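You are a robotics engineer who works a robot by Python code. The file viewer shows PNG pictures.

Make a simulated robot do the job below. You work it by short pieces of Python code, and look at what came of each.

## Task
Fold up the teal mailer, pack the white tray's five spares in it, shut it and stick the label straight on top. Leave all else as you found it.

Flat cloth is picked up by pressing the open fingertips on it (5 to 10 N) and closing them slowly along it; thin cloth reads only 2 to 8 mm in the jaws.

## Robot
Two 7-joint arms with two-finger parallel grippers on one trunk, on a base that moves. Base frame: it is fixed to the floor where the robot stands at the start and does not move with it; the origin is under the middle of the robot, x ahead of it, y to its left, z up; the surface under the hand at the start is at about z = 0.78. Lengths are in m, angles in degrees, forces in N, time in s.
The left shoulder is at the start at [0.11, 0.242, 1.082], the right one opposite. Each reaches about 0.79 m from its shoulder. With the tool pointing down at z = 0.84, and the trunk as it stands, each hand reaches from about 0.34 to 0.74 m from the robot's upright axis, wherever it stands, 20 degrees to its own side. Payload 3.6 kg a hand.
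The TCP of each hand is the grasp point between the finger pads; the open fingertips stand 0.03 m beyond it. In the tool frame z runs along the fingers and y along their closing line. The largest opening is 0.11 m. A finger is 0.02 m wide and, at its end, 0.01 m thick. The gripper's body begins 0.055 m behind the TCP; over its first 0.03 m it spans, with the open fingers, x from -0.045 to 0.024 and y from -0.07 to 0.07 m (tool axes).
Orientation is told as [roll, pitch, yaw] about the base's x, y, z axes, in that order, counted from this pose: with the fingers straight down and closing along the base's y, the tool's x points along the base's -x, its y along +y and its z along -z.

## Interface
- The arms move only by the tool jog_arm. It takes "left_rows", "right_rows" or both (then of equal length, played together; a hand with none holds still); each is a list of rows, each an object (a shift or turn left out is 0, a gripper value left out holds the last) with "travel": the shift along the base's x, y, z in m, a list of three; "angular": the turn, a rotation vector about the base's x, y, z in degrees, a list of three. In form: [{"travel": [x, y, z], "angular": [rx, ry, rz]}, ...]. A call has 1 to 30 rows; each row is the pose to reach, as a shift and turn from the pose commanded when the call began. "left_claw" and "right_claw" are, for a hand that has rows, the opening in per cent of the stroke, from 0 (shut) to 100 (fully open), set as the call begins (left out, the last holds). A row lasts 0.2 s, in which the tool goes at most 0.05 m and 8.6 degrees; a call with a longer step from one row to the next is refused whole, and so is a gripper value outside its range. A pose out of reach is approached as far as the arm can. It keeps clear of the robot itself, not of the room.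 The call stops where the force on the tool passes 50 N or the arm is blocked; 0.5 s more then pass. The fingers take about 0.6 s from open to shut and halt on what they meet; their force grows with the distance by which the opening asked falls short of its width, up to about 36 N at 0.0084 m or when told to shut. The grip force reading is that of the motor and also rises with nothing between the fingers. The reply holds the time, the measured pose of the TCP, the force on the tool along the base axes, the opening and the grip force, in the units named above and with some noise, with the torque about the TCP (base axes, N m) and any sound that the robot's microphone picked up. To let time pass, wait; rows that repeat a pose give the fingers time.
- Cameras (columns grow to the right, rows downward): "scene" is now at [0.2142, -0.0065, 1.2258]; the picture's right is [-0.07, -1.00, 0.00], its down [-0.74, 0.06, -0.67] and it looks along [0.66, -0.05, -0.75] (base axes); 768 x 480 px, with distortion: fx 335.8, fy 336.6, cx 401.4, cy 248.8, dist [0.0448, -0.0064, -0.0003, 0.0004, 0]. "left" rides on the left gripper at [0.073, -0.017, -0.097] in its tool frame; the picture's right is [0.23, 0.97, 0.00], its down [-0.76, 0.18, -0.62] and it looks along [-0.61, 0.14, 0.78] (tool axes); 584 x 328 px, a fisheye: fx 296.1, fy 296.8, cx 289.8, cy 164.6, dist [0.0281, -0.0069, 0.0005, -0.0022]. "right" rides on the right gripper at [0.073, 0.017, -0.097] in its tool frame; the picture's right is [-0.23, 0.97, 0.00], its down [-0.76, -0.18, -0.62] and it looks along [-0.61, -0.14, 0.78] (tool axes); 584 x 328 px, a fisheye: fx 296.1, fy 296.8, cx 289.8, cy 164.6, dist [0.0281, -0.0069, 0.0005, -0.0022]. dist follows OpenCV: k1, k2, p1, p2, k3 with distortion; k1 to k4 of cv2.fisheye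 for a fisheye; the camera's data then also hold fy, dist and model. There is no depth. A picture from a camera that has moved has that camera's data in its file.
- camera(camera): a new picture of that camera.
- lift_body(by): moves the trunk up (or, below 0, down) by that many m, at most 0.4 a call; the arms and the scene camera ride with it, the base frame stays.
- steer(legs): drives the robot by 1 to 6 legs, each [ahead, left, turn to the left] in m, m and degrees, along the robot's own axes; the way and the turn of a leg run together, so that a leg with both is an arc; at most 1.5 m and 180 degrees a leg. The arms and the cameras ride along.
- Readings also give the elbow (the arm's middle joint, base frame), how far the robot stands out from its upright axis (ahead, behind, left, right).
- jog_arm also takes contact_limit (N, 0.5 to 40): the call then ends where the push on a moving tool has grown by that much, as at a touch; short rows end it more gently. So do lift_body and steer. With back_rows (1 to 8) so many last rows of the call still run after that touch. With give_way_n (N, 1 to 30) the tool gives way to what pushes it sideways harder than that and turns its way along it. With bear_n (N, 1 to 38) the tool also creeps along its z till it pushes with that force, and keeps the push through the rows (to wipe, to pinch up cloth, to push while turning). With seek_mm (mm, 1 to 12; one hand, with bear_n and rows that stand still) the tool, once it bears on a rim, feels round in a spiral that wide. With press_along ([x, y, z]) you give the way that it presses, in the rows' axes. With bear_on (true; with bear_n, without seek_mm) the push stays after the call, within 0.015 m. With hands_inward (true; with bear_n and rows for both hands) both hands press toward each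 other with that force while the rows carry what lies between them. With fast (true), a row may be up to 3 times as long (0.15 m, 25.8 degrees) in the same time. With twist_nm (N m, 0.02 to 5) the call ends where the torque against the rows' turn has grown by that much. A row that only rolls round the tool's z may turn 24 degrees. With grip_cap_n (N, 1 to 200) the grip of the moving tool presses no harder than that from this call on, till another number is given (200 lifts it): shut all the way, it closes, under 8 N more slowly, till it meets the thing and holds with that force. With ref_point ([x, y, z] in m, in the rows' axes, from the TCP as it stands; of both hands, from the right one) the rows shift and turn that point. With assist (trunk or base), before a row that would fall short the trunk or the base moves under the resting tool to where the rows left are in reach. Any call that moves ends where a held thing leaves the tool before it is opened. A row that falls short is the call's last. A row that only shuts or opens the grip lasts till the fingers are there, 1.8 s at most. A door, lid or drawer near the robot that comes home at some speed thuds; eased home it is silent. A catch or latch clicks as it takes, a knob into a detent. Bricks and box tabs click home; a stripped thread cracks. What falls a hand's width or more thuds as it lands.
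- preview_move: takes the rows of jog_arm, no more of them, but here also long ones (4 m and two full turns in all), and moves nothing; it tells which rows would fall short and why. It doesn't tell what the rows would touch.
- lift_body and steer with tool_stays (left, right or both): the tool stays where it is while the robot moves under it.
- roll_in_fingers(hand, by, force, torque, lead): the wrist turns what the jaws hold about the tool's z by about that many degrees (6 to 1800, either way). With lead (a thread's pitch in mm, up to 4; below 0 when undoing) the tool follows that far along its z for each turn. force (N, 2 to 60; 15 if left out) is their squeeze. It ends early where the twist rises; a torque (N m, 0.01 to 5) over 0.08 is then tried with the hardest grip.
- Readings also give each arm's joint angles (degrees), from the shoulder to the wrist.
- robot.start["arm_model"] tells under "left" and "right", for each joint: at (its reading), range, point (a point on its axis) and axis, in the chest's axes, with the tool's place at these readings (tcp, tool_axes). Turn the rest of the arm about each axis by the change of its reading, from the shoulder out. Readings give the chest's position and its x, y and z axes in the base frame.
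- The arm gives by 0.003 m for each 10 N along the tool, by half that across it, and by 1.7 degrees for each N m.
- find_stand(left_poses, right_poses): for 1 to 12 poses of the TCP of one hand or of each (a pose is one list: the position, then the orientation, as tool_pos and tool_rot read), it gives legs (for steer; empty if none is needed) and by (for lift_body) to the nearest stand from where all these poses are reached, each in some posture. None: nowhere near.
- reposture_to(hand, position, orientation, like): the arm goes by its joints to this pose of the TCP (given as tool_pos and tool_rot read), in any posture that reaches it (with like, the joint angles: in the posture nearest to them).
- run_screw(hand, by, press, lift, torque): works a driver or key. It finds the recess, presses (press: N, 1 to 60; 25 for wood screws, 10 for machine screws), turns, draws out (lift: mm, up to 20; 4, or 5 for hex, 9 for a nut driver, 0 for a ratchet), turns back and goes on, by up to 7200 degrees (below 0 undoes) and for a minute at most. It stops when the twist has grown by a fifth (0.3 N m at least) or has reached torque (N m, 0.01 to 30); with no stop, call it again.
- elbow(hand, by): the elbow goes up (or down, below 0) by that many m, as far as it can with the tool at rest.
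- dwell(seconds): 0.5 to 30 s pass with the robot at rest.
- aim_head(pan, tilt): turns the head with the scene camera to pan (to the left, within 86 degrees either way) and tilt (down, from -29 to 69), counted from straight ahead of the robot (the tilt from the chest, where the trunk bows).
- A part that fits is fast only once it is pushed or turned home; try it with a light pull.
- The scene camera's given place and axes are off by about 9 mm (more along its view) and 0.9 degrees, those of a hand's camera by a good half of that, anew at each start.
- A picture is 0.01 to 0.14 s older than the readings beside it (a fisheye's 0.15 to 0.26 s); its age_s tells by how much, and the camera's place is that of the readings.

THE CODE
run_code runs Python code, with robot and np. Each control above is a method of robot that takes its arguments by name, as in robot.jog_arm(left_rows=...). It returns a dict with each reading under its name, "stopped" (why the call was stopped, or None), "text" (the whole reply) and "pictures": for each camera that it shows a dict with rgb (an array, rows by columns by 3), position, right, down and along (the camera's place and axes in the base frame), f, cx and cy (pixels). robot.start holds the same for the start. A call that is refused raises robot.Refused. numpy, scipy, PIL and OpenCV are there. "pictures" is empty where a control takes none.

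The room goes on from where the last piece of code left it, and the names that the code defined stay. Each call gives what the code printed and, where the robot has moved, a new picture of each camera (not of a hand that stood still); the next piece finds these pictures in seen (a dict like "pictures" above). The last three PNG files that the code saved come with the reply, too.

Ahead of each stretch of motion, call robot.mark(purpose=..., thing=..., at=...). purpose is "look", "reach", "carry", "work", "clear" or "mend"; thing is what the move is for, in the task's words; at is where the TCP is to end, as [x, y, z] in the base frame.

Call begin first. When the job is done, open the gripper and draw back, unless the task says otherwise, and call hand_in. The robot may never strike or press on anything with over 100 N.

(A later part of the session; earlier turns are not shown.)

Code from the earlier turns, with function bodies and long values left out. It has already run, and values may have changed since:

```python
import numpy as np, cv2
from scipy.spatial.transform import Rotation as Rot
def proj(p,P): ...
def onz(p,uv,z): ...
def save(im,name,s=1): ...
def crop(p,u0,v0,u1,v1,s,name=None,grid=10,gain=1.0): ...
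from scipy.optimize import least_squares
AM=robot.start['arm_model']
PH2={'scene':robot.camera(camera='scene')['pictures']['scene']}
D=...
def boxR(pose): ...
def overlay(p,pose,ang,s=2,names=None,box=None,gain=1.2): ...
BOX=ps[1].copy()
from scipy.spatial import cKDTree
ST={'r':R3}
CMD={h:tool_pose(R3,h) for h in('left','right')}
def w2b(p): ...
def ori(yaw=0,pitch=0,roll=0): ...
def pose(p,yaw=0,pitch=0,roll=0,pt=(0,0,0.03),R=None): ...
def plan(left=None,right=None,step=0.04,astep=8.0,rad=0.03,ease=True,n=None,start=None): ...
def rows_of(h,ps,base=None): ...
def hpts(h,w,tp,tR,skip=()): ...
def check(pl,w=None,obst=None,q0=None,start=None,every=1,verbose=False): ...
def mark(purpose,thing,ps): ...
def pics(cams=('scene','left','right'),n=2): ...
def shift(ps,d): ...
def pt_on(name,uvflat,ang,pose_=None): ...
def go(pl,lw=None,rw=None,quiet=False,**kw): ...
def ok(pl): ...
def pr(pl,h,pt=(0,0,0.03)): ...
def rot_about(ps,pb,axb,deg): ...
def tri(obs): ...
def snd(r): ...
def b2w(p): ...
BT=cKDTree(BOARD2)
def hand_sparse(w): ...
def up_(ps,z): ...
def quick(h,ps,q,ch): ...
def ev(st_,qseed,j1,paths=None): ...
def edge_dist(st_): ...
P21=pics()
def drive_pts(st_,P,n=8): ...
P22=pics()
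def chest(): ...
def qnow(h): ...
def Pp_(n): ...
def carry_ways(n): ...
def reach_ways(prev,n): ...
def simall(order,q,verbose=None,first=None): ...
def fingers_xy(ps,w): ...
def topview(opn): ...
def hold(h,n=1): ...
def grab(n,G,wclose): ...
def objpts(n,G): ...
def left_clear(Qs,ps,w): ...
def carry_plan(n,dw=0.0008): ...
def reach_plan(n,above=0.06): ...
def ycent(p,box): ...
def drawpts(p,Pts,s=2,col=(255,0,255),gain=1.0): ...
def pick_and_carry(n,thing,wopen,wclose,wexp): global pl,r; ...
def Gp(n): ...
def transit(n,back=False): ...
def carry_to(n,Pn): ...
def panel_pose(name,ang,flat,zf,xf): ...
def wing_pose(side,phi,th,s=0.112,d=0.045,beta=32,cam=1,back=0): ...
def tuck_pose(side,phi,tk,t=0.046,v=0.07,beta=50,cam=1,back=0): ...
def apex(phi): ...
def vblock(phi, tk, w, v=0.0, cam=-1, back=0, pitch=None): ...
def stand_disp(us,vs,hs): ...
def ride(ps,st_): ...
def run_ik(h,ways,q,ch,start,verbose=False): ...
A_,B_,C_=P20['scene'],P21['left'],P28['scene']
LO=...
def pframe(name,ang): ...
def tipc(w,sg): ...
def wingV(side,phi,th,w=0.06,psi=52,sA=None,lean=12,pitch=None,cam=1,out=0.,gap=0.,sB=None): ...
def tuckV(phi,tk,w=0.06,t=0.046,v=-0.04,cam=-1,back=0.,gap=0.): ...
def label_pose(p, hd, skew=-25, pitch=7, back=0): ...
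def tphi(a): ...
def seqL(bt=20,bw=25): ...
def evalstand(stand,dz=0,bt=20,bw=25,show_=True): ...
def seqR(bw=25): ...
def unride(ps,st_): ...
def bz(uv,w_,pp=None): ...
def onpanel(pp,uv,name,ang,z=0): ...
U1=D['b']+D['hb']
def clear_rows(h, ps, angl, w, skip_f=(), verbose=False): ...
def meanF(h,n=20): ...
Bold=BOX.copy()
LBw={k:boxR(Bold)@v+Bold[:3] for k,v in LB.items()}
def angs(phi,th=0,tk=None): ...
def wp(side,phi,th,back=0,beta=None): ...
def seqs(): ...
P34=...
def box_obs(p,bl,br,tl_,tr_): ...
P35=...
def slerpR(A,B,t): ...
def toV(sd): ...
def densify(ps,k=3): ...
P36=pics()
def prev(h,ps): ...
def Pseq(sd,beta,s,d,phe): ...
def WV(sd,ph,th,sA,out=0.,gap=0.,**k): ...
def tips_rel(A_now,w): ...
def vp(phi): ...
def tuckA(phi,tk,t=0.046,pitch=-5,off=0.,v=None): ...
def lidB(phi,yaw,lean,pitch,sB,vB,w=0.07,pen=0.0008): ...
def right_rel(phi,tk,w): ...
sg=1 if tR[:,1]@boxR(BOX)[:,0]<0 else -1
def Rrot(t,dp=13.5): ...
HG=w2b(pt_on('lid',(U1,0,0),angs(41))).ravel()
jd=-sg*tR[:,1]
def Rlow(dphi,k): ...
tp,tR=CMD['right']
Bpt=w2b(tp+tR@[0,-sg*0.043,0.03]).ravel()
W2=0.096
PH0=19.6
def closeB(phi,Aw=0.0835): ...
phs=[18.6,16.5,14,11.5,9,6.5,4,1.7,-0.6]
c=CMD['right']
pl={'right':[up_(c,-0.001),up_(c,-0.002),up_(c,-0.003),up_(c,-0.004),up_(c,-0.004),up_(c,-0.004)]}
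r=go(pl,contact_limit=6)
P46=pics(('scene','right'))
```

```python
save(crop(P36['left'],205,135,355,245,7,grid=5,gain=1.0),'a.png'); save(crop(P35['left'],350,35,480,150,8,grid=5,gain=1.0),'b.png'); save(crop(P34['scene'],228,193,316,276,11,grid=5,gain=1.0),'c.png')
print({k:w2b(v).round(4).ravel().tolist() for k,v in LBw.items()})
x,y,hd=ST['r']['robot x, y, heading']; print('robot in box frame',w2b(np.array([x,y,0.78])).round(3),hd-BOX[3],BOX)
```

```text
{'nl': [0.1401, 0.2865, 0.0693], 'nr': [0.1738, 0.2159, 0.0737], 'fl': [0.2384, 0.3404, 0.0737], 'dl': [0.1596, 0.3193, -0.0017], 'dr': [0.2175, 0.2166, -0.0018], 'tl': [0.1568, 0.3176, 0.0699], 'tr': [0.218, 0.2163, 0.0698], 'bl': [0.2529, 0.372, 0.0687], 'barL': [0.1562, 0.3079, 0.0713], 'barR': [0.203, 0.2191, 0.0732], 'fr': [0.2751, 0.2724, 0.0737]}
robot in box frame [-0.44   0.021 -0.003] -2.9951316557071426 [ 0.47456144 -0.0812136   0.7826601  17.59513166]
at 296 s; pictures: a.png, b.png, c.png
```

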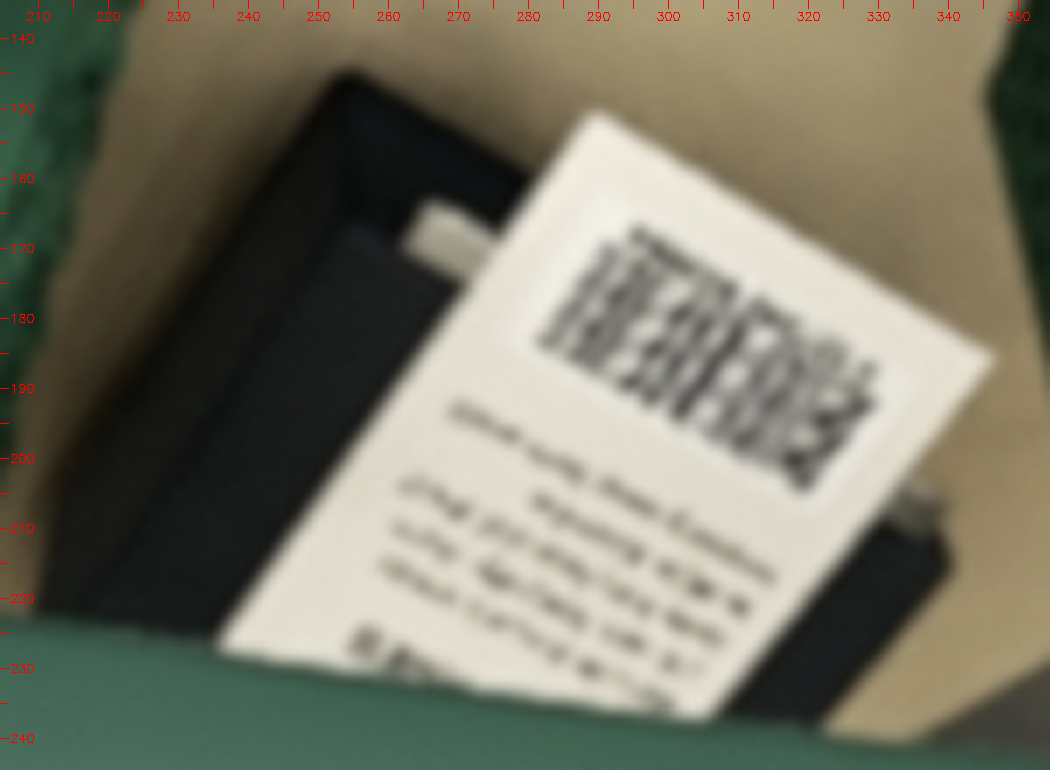

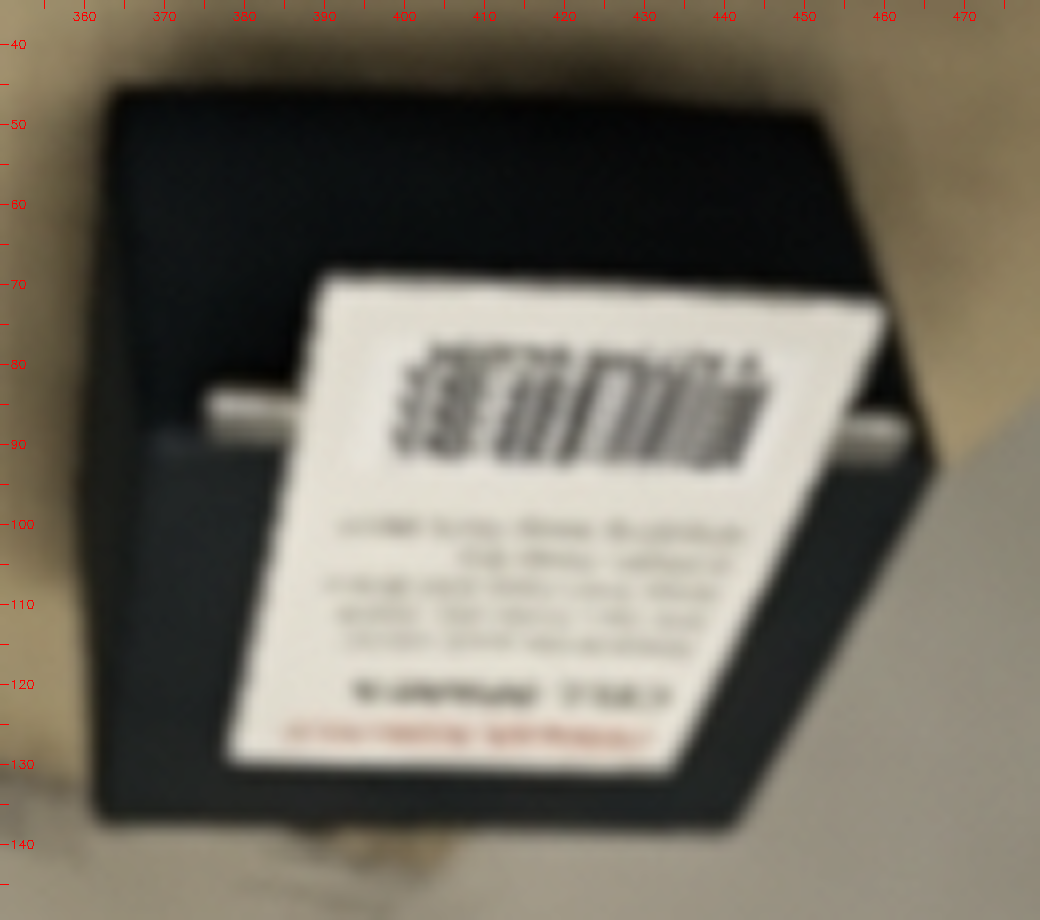

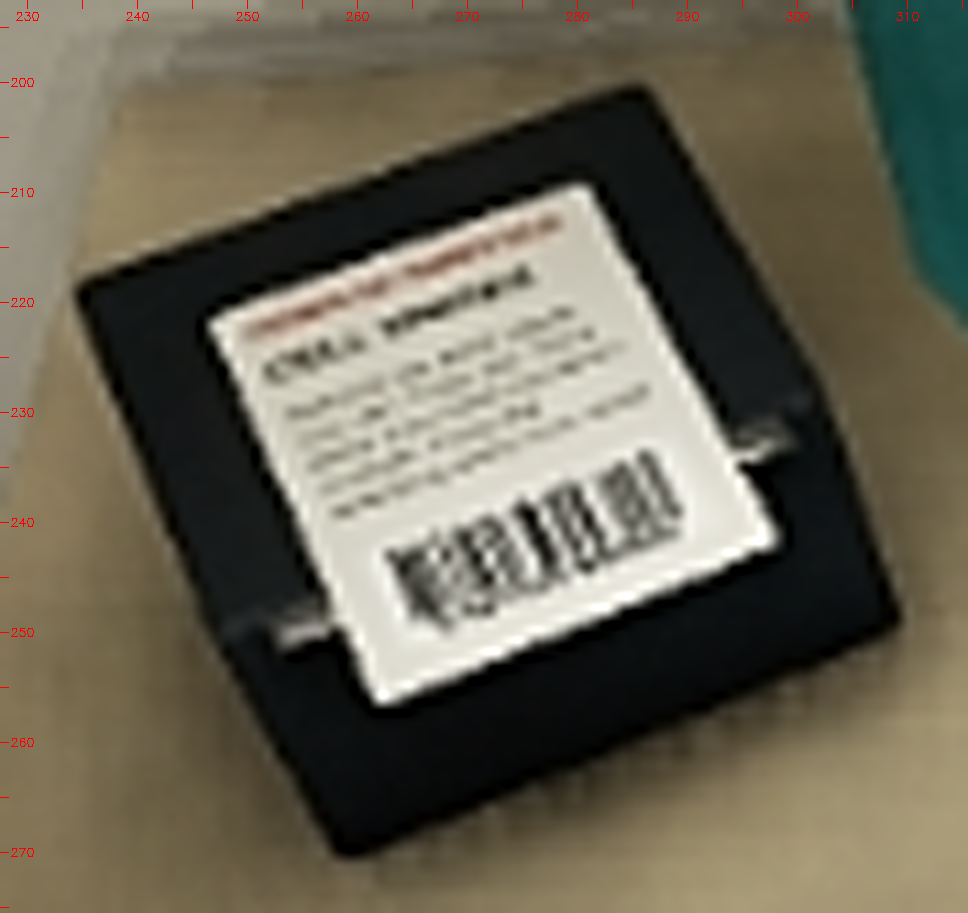

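```python
E_,F_,G_=P36['left'],P35['left'],P34['scene']
LOBS={'nl':LO['nl']+[(E_,(347.2,185.3)),(F_,(460.7,72.3)),(G_,(261.7,257))],'nr':LO['nr']+[(E_,(289.5,149.5)),(F_,(389.2,68.5)),(G_,(298.7,242.2))],
'fl':LO['fl']+[(F_,(433.7,131.5)),(G_,(246.2,221.2))],'fr':[(A_,(252.3,153.0)),(F_,(377.3,130.2)),(G_,(280.7,208.7))]}
def lab_corners(x):
    u_,v_,w_,hd_,L_,W_,tilt=x; R=(Rot.from_euler('z',hd_,degrees=True)*Rot.from_euler('y',tilt,degrees=True)).as_matrix()
    return {k:np.array([u_,v_,w_])+R@[a*L_,b*W_/2,0] for k,(a,b) in{'nl':(0,1),'nr':(0,-1),'fl':(1,1),'fr':(1,-1)}.items()}
def resL(x):
    C=lab_corners(x); return np.concatenate([proj(p_,b2w(C[k]))[0]-np.array(uv) for k,o in LOBS.items() for p_,uv in o])
so=least_squares(resL,[0.157,0.251,0.072,29,0.113,0.077,0],x_scale=[.001]*3+[.5,.001,.001,.5]); LAB=so.x; print(LAB.round(4),np.abs(so.fun).round(1))
Rlab=Rot.from_euler('z',LAB[3],degrees=True).as_matrix()
for k,o in{'barR_front':[(E_,(266,163)),(F_,(375,83))],'barR_back':[(E_,(261.5,170)),(F_,(375,89.5))],'barL_front':[(E_,(336.5,204)),(F_,(462,86))],'dr':[(E_,(254,143.5)),(F_,(363,45.5)),(G_,(309.7,249.5))],'dl':[(F_,(451.5,48.5)),(G_,(258.3,271))]}.items():
    X,e=tri(o); print(k,((w2b(X).ravel()-[LAB[0],LAB[1],0])@Rlab).round(4),e)
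for k in('barR_front','barL_front'):
    pass
print([((w2b(onz(E_,uv,BOX[2]+LAB[2]-0.001)).ravel()-[LAB[0],LAB[1],0])@Rlab).round(4) for uv in[(266,163),(261.5,170),(336.5,204)]])
```

```text
[ 0.1584  0.2517  0.0701 28.8336  0.1128  0.0781 -2.192 ] [0.1 0.1 0.3 0.2 0.1 0.1 1.  0.5 1.  0.4 0.1 0.2 0.3 0.3 1.1 0.4 0.5 0.2
 0.9 0.6 0.7 0.2 0.5 0.4 0.6 0.7 0.3 0.6 0.1 0.6 0.1 0.8 0.3 0.  0.3 0.6
 0.  0.3 0.4 0.4]
barR_front [ 0.0256 -0.051   0.0676] [array([0.5, 0.4]), array([-0.5, -0.1])]
barR_back [ 0.0339 -0.0509  0.0698] [array([0.8, 0.6]), array([-0.9, -0.3])]
barL_front [0.0269 0.0489 0.0651] [array([2.4, 1.7]), array([-2.7, -1.2])]
dr [ 0.0343 -0.059  -0.0025] [array([0.7, 0.6]), array([-0.8, -0.5]), array([ 0. , -0.2])]
dl [ 0.0376  0.0607 -0.0059] [array([-0.,  0.]), array([0., 0.])]
[array([ 0.025 , -0.052 ,  0.0691]), array([ 0.034 , -0.0518,  0.0691]), array([0.0253, 0.0425, 0.0691])]
at 296 s; pictures: none, as the robot has not moved
```

```python
Bw=BT.data
cands=[]
def walk(nm,o,dep=0):
    if isinstance(o,dict):
        if 'rgb' in o and 'position' in o and 'along' in o: cands.append((nm,o))
        elif dep<3:
            for k,v in list(o.items()):
                if isinstance(v,dict): walk(nm+'/'+str(k),v,dep+1)
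for k,v in list(globals().items()):
    if isinstance(v,dict) and not k.startswith('_') and k!='cands': walk(k,v)
Bo=Bold; tgt=boxR(Bo)@np.array([[-0.015,-0.55,0.045],[-0.015,-0.66,0.045]]).T; tgt=tgt.T+Bo[:3]
seen_=set()
for nm,o in cands:
    if id(o['rgb']) in seen_: continue
    seen_.add(id(o['rgb']))
    try: uv=proj(o,tgt)
    except Exception: continue
    H_,W_=o['rgb'].shape[:2]
    if (uv[:,0]>0).all() and (uv[:,0]<W_).all() and (uv[:,1]>0).all() and (uv[:,1]<H_).all(): print(nm,uv.round().tolist(),round(float(np.linalg.norm(uv[0]-uv[1])),1))
```

```text
P0/right [[80.0, 250.0], [56.0, 261.0]] 26.4
PH1/scene [[411.0, 226.0], [429.0, 206.0]] 26.3
PH2/scene [[447.0, 264.0], [477.0, 242.0]] 37.0
P3/right [[43.0, 174.0], [6.0, 185.0]] 38.7
P20/right [[237.0, 294.0], [213.0, 313.0]] 31.5
P21/scene [[700.0, 300.0], [765.0, 303.0]] 65.6
P21/right [[247.0, 221.0], [224.0, 248.0]] 35.9
P22/right [[64.0, 85.0], [31.0, 111.0]] 42.4
P27/right [[24.0, 243.0], [52.0, 285.0]] 50.3
P30/right [[137.0, 233.0], [120.0, 268.0]] 38.8
P31/right [[360.0, 289.0], [354.0, 324.0]] 36.0
P32/left [[212.0, 207.0], [212.0, 224.0]] 16.3
P34/left [[205.0, 180.0], [207.0, 190.0]] 10.9
at 296 s; pictures: none, as the robot has not moved
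```

```python
o_=np.array([-0.054,-0.341,0.0]); ex=np.array([0.1198-0.102,-0.7553+0.333,0]); ex/=np.linalg.norm(ex); ey=np.array([0.156,0.008,0.258]); ey/=np.linalg.norm(ey)
def rect(p_,x0=0.0,x1=0.44,y0=-0.005,y1=0.305,res=2600):
    X,Y=np.meshgrid(np.arange(x0,x1,1/res),np.arange(y1,y0,-1/res)); Pq=o_+X[...,None]*ex+Y[...,None]*ey
    uv=proj(p_,Pq.reshape(-1,3)@boxR(Bo).T+Bo[:3]).reshape(*X.shape,2).astype(np.float32)
    return cv2.remap(np.clip(p_['rgb'],0,255).astype(np.uint8),uv[...,0],uv[...,1],cv2.INTER_CUBIC)
save(rect(PH2['scene']),'a.png'); save(rect(P22['right']),'b.png'); save(rect(P21['scene']),'c.png')
```

```text
at 296 s; pictures: a.png, b.png, c.png
```

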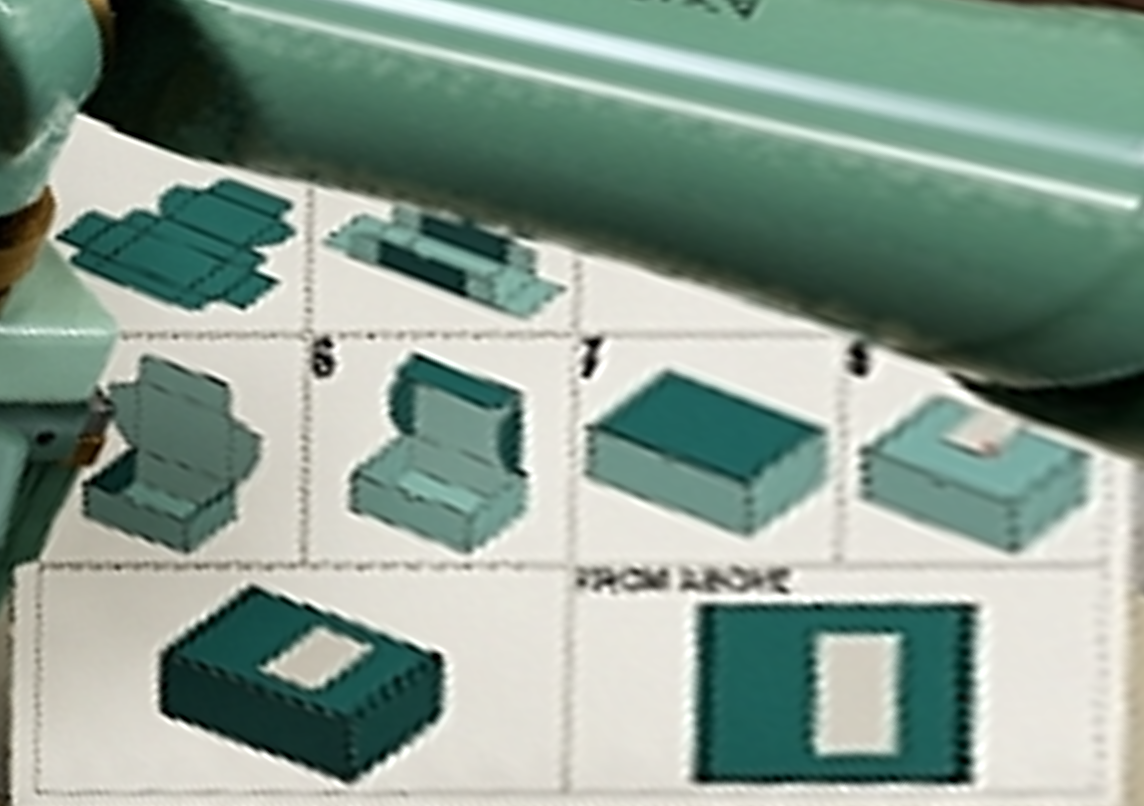

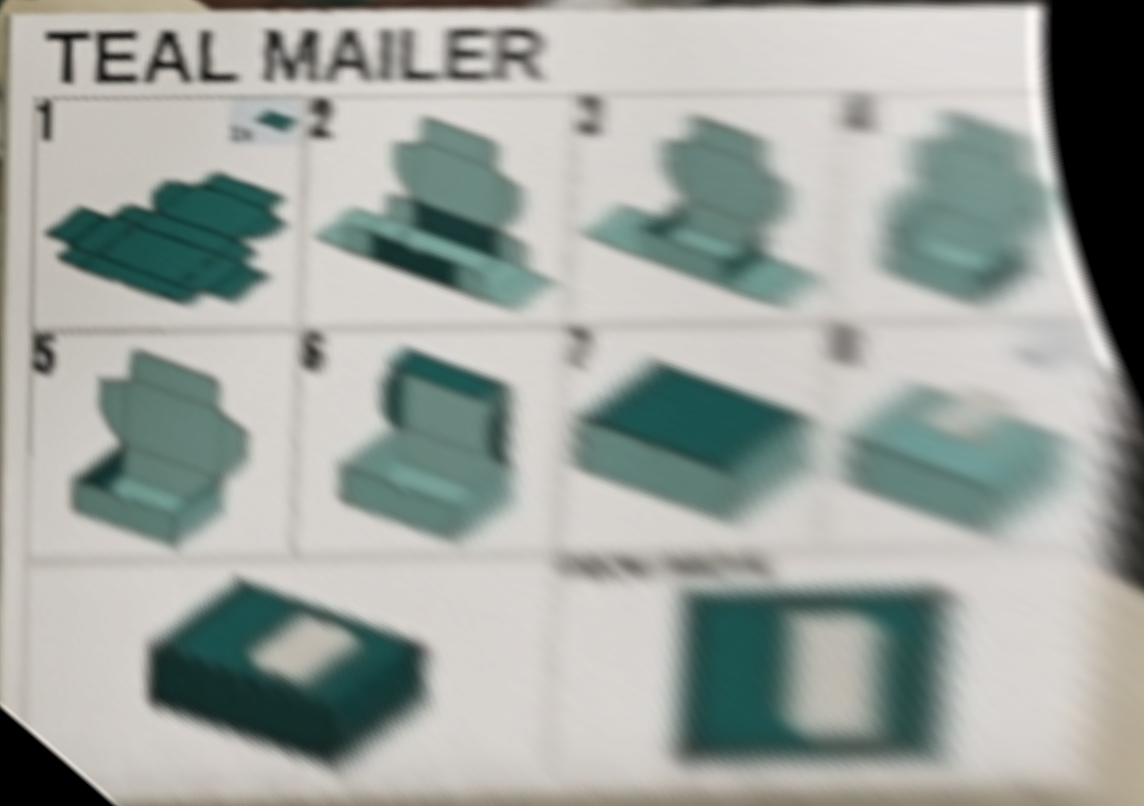

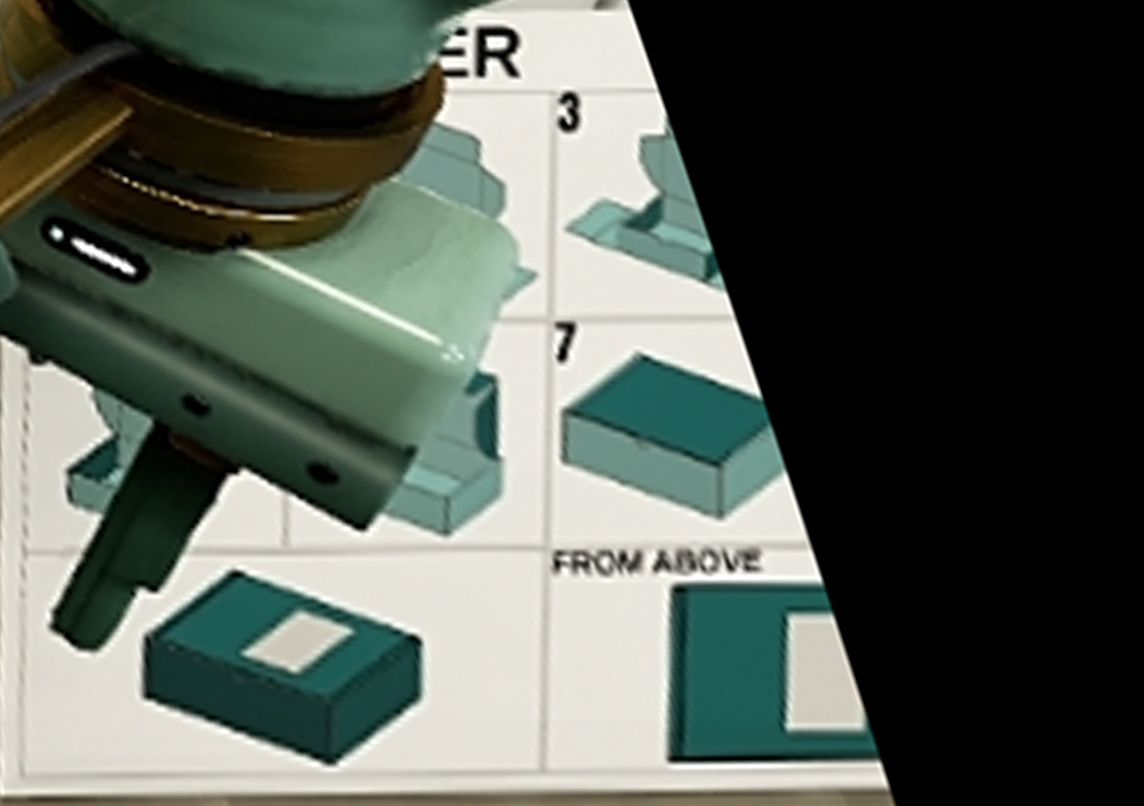

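```python
P=pics()
save(P['scene']['rgb'],'s.png',2); save(P['left']['rgb'],'l.png',2); save(P['right']['rgb'],'r.png',2)
```

```text
at 296 s; pictures: s.png, l.png, r.png
```

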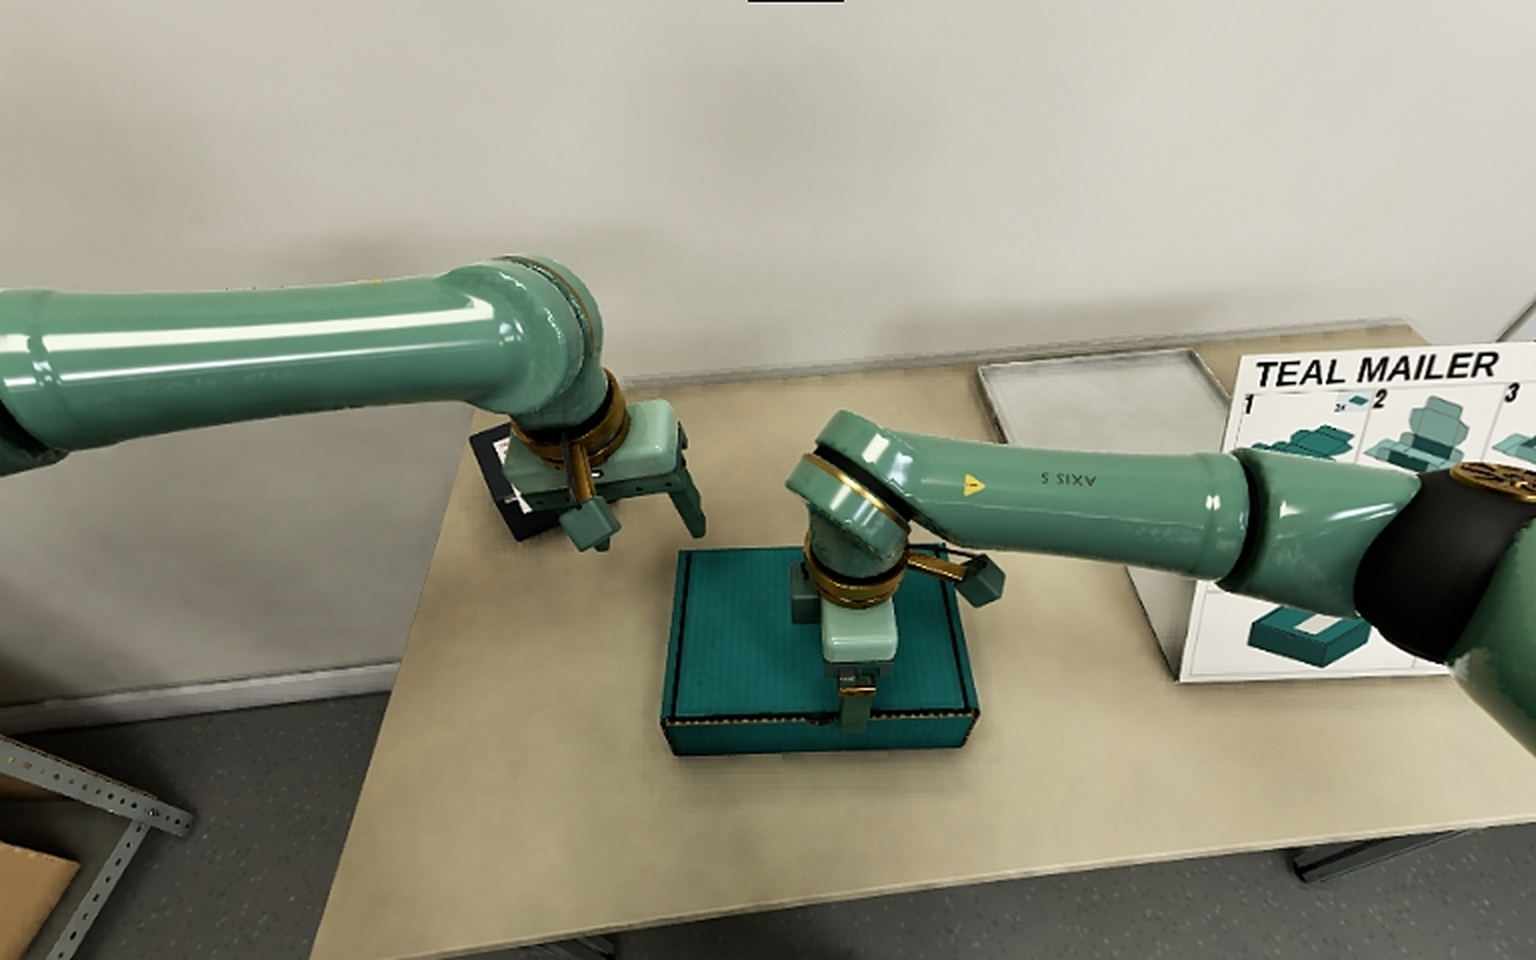

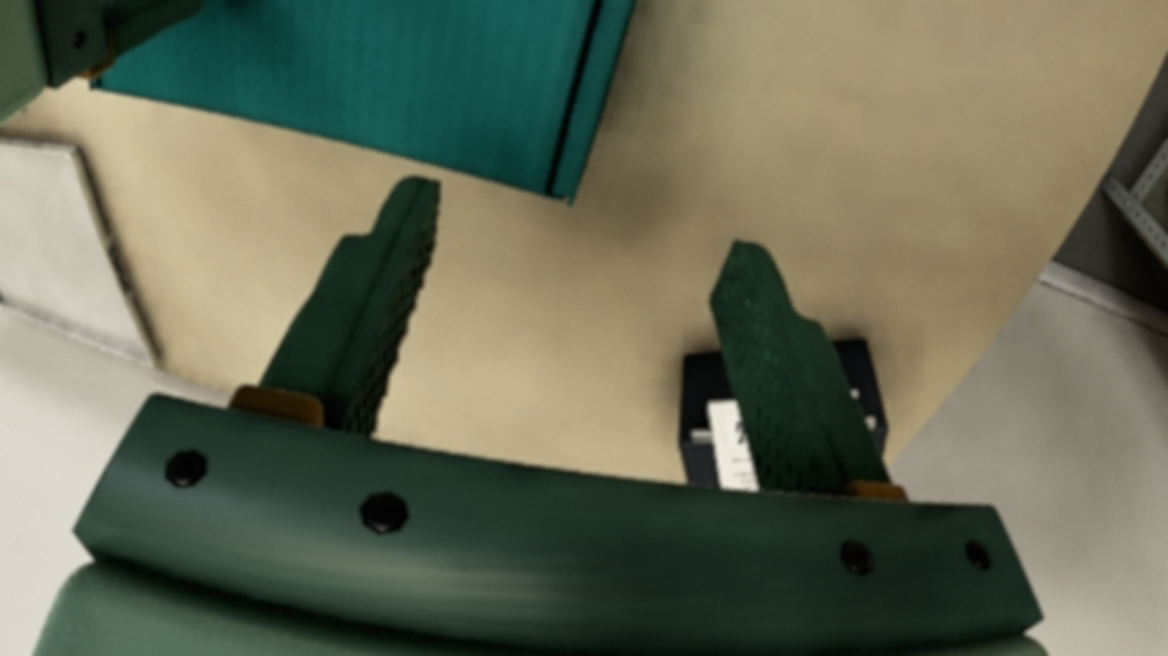

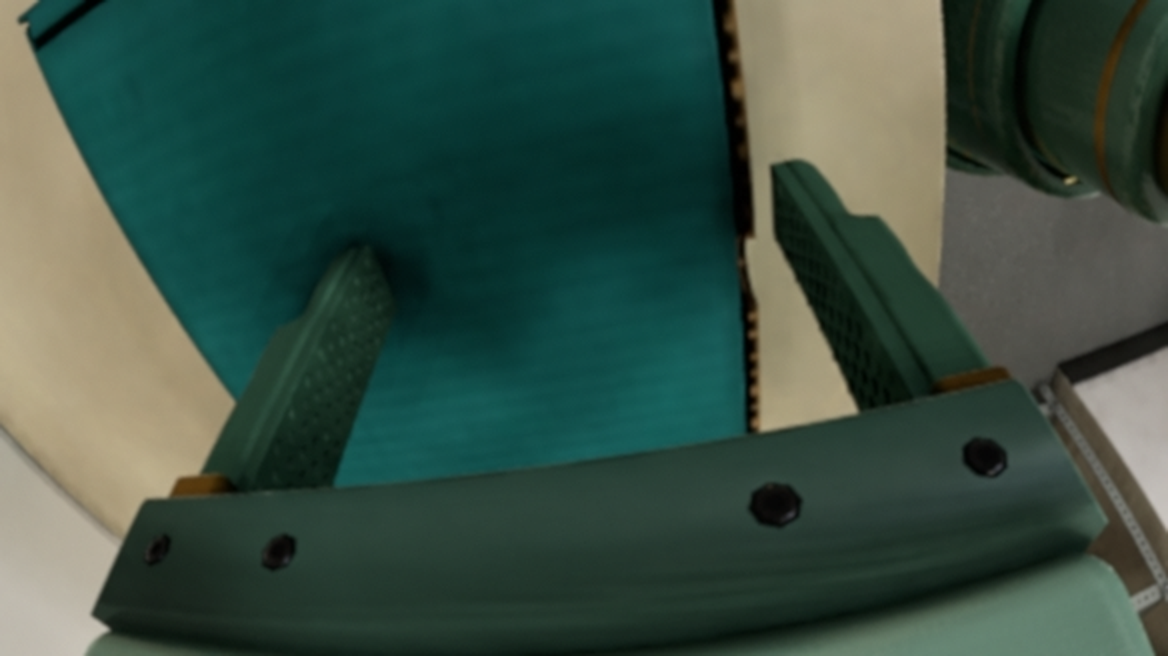

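```python
print(D)
hd=LAB[3]; e1=np.array([np.cos(np.radians(hd)),np.sin(np.radians(hd)),0]); e2=np.array([-e1[1],e1[0],0])
for skew in (-25,-35):
    G=LAB[:3]+0.0145*e1-0.004*e2
    pre=label_pose(G,hd,skew,2,back=0.06); g=label_pose(G,hd,skew,2)
    mid=up_(label_pose(G,hd,skew,2,back=0.09),0.04)
    pl=plan(left=[mid,pre,g])
    print(skew,len(pl['left']),prev('left',pl['left']))
    q,m,ps=run_ik('left',[mid,pre,g],np.array(qnow('left') if callable(qnow) else ST['r']['left_joint angles']),chest(),CMD['left'])
    print(q.round(),m)
    put=label_pose((-0.042,-0.024,0.093),0,skew,8)
    q2,m,ps=run_ik('left',[up_(g,0.03),up_(label_pose((0.05,0.15,0.093),15,skew,8),0.06),up_(put,0.04),put,label_pose((-0.042,-0.024,0.093),0,skew,8,back=0.04)],q,chest(),g)
    print(q2.round(),m)
print(np.array(AM['left']['range']).tolist())
```

```text
{'a': np.float64(0.12600708027212146), 'b': np.float64(0.08240270689104982), 'hf': 0.0752, 'af': np.float64(0.12311386903167712), 'e': np.float64(0.07799430463087896), 'hs': np.float64(0.07792817180021056), 'st': np.float64(0.00549928903148127), 'hi': np.float64(0.07539119758041382), 'hb': 0.079, 'dl': 0.159, 'al': 0.1143, 'ww': 0.0677, 'tk': 0.0685, 'at': np.float64(0.10975097291897104), 'bi0': np.float64(0.08009988828882773), 'bi1': np.float64(0.0771520010178893), 'sl': np.float64(0.11929307246059027)}
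-25 19 every row is in reach
[  74.   26. -139.   80.    4. -101.   91.] {'ik': (np.float64(-0.0), 0), 'lim': (8, 16, 2), 'B': (0.451, 3), 'q5': (87, 0), 'dq': (-10, 14), 'tor': (0.166, 10), 'low': (0.025, 17)}
[  63.   10. -135.  111.    4. -127.   76.] {'ik': (np.float64(-0.0), 0), 'lim': (9, 0, 2), 'B': (0.396, 10), 'q5': (103, 0), 'dq': (-10, 0), 'tor': (-0.003, 11), 'low': (0.058, 0)}
-35 20 every row is in reach
[  74.   32. -138.   80.  -14.  -91.   90.] {'ik': (np.float64(-0.0), 0), 'lim': (9, 12, 2), 'B': (0.462, 1), 'q5': (86, 0), 'dq': (-10, 13), 'tor': (0.177, 9), 'low': (0.024, 17)}
[  65.   18. -136.  113.  -16. -108.   67.] {'ik': (np.float64(-0.0), 0), 'lim': (9, 0, 2), 'B': (0.413, 10), 'q5': (92, 0), 'dq': (-10, 0), 'tor': (0.033, 11), 'low': (0.058, 0)}
[[-66.0, 170.0], [-23.0, 147.0], [-147.0, 147.0], [2.0, 144.0], [-164.0, 164.0], [-164.0, 164.0], [-172.0, 172.0]]
at 296 s; pictures: scene
```

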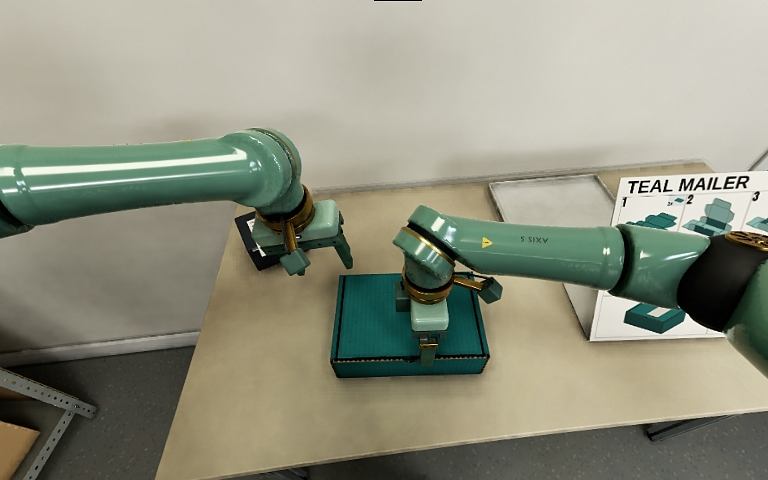

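```python
skew=-35
G=LAB[:3]+0.0145*e1-0.004*e2
pre=label_pose(G,hd,skew,2,back=0.05); g=label_pose(G,hd,skew,2)
mid=up_(label_pose(G,hd,skew,2,back=0.08),0.035)
put=label_pose((-0.042,-0.024,0.093),0,skew,8)
ways=[mid,pre,g,up_(g,0.03),up_(label_pose((0.05,0.15,0.093),15,skew,8),0.06),up_(put,0.04),put,label_pose((-0.042,-0.024,0.093),0,skew,8,back=0.04)]
print(prev('left',ways))
for yaw in (90,135,180):
    wr=[shift(CMD['right'],(0,0,0.03)),pose((0.03,-0.10,0.17),yaw,0,0),pose((0.04,-0.02,0.11),180),pose((0.04,-0.02,0.08),180),pose((-0.045,-0.02,0.08),180)]
    print(yaw,prev('right',wr))
    q,m,ps=run_ik('right',wr,np.array(ST['r']['right_joint angles']),chest(),CMD['right']); print(q.round(),m)
    wr=[shift(CMD['right'],(0,0,0.03)),pose((0.03,-0.10,0.17),yaw,0,0),pose((0.04,-0.02,0.11),yaw),pose((0.04,-0.02,0.08),yaw)]
    q,m,ps=run_ik('right',wr,np.array(ST['r']['right_joint angles']),chest(),CMD['right']); print(q.round(),m)
    H1=hpts('left',0.0,*put); H2=hpts('right',0.04,*wr[-1]); print('hands',cKDTree(H1).query(H2)[0].min())
```

```text
every row is in reach
90 every row is in reach
[  82.   17. -102.  100. -134.   92.   57.] {'ik': (np.float64(-0.0), 0), 'lim': (21, 0, 4), 'B': (0.181, 2), 'q5': (90, 14), 'dq': (-10, 15), 'tor': (0.2, 16), 'low': (0.208, 15)}
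[  74.   11.  -87.   78. -142.  101.  123.] {'ik': (np.float64(-0.0), 0), 'lim': (21, 0, 4), 'B': (0.177, 4), 'q5': (101, 6), 'dq': (-6, 5), 'tor': (0.217, 0), 'low': (0.208, 6)}
hands 0.03946564710501034
135 every row is in reach
[  82.   16. -102.  100. -134.   91.   57.] {'ik': (np.float64(-0.0), 0), 'lim': (21, 0, 4), 'B': (0.185, 3), 'q5': (90, 12), 'dq': (-10, 13), 'tor': (0.2, 14), 'low': (0.208, 13)}
[  79.   11.  -94.   78. -134.   95.   82.] {'ik': (np.float64(-0.0), 0), 'lim': (22, 0, 4), 'B': (0.183, 6), 'q5': (95, 8), 'dq': (-10, 3), 'tor': (0.217, 0), 'low': (0.208, 8)}
hands 0.04812435331783443
180 every row is in reach
[  82.   16. -103.  100. -133.   91.   57.] {'ik': (np.float64(-0.0), 0), 'lim': (21, 0, 4), 'B': (0.186, 0), 'q5': (90, 14), 'dq': (-10, 15), 'tor': (0.2, 16), 'low': (0.208, 15)}
[  83.   11. -101.   78. -126.   89.   41.] {'ik': (np.float64(-0.0), 0), 'lim': (21, 0, 4), 'B': (0.186, 0), 'q5': (89, 14), 'dq': (-9, 9), 'tor': (0.215, 0), 'low': (0.208, 14)}
hands 0.0668878148582509
at 296 s; pictures: scene
```

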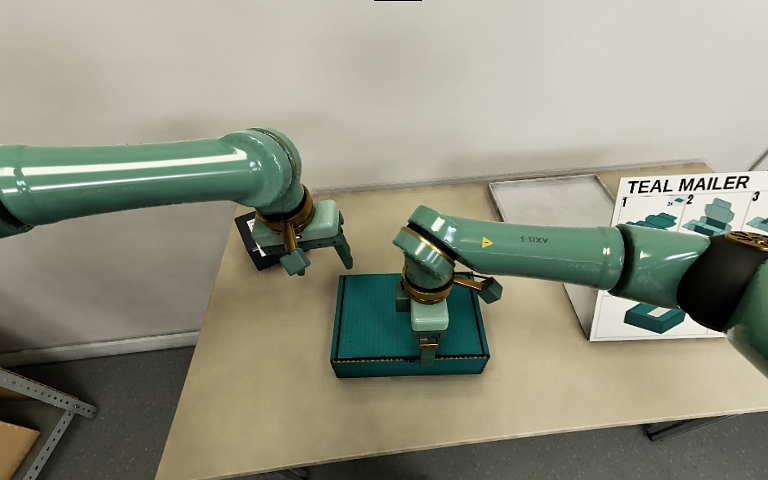

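```python
wait=pose((0.05,-0.075,0.175),180)
pl=plan(left=[mid,pre],right=[shift(CMD['right'],(0,0,0.045)),wait],rad=0.02)
check(pl,w={'left':0.024})
print(clear_rows('left',pl['left'],[angs(0,88,88)]*len(pl['left']),0.05))
pr(pl,'left'); print(); pr(pl,'right')
print([round(float(hpts('left',0.024,*p_)[:,2].min()-0.78),3) for p_ in pl['left']])
print(robot.preview_move(left_rows=rows_of('left',pl['left']),right_rows=rows_of('right',pl['right']))['text'])
```

```text
18 rows {'l_ik': (-0.0, 17), 'l_low': (0.017, 17), 'r_ik': (-0.0, 17), 'board': (0.184, 0), 'r_low': (0.177, 0), 'hands': (0.068, 0)} {'left': [73, 36, -139, 90, -13, -100, 90], 'right': [94, 21, -98, 88, -121, 98, 35]}
{'fing': (0.052, 4), 'body': (0.0587, 10)}
[ 46.5 136.5 155.1] [-1.2 -6.3 -7.5]
[ 50.2 146.8 150.4] [ -6.1  -2.5 -11.9]
[ 53.9 156.9 146. ] [-11.3   1.  -16.6]
[ 57.7 166.7 141.9] [-16.7   4.  -21.5]
[ 61.6 176.3 138.2] [-22.4   6.5 -26.8]
[ 65.4 185.6 134.7] [-28.4   8.5 -32.3]
[ 69.1 194.6 131.6] [-34.5   9.9 -38. ]
[ 72.7 203.3 128.6] [-40.8  10.6 -43.9]
[ 76.1 211.7 125.9] [-47.1  10.8 -49.8]
[ 79.4 219.7 123.3] [-53.4  10.3 -55.7]
[ 82.4 227.4 120.8] [-59.6   9.1 -61.5]
[ 85.1 234.8 118.4] [-65.7   7.4 -67.1]
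[ 87.6 241.9 116. ] [-71.5   5.1 -72.5]
[ 89.7 248.7 113.6] [-77.    2.2 -77.5]
[ 91.5 255.2 111. ] [-82.3  -1.1 -82.3]
[ 96.  261.3 104.9] [-87.3  -4.8 -86.8]
[113.3 261.7  83.6] [-89.   -6.2 -88.4]
[123.3 260.6  71.6] [-89.   -6.2 -88.4]

[-39.  -23.4  91.4] [89.4  0.   2.3]
[-36.6 -24.8 118. ] [91.9 -0.   2.2]
[-30.9 -28.1 126.5] [97.6 -0.2  2.1]
[-25.2 -31.5 130.1] [103.4  -0.2   2. ]
[-19.5 -34.8 133.5] [109.2  -0.3   1.8]
[-13.8 -38.2 136.9] [115.   -0.4   1.7]
[ -8.1 -41.5 140.3] [120.8  -0.4   1.5]
[ -2.4 -44.8 143.7] [126.6  -0.5   1.4]
[  3.3 -48.1 147.1] [132.4  -0.5   1.2]
[  9.  -51.4 150.5] [138.2  -0.5   1. ]
[ 14.7 -54.7 153.9] [144.   -0.5   0.9]
[ 20.4 -58.  157.3] [149.8  -0.4   0.7]
[ 26.1 -61.3 160.7] [155.6  -0.4   0.6]
[ 31.8 -64.6 164.1] [161.4  -0.3   0.4]
[ 37.5 -67.8 167.5] [167.2  -0.2   0.3]
[ 43.2 -71.1 170.9] [ 1.73e+02 -1.00e-01  1.00e-01]
[ 47.7 -73.7 173.6] [177.7  -0.    0. ]
[ 50. -75. 175.] [180.   0.   0.]
[0.154, 0.15, 0.144, 0.138, 0.131, 0.125, 0.12, 0.115, 0.11, 0.106, 0.102, 0.095, 0.083, 0.073, 0.064, 0.052, 0.029, 0.017]
every row is in reach
at 296 s; pictures: scene
```

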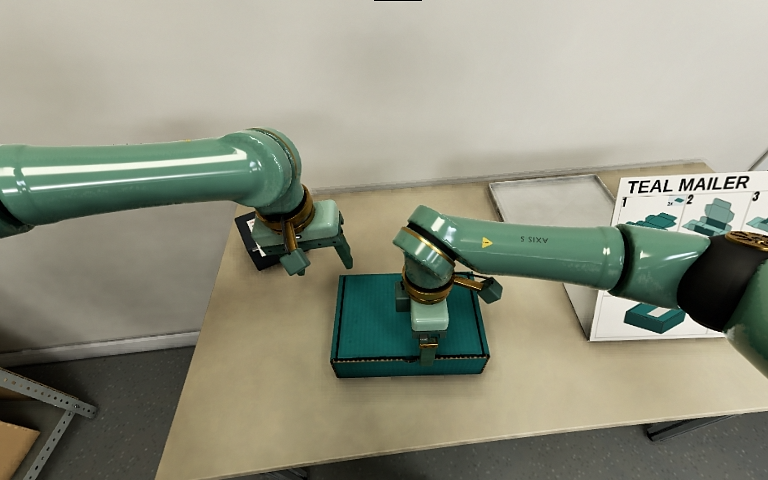

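```python
pre=label_pose(G+[0,0,0.001],hd,skew,3,back=0.048)
mid=up_(label_pose(G,hd,skew,5,back=0.08),0.03)
pl=plan(left=[mid,pre],right=[shift(CMD['right'],(0,0,0.045)),wait],rad=0.03,step=0.03)
print(len(pl['left']))
mark('reach','label',pre)
r=go(pl,lw=0.024)
P=pics()
save(P['scene']['rgb'],'s.png',2); save(P['left']['rgb'],'l.png',2); save(P['right']['rgb'],'r.png',2)
```

```text
18
left tip [124.1 263.   71.9] yaw,roll,pitch [-88.6  -6.3 -87.7] F [ 0.4 -0.5  0.8] M [0.02 0.02 0.  ] w 0.0237 0.0 q [66, 42, -125, 91, -24, -90, 80]
right tip [ 49.7 -75.6 175.2] yaw,roll,pitch [-179.9   -0.3    0.2] F [-0.  -0.1 -0.2] M [-0.01 -0.03 -0.01] w 0.0964 0.0 q [94, 21, -98, 88, -121, 98, 35]
None | time_s: 299.6 ; left joints allow a turn about the tool's z of: [270.0, -110.0] ; right joints allow a turn about the tool's z of: [160.0, -210.0] ; stops so far: 1, the hardest at 57 N
at 300 s; pictures: scene, right, left, s.png, l.png, r.png
```

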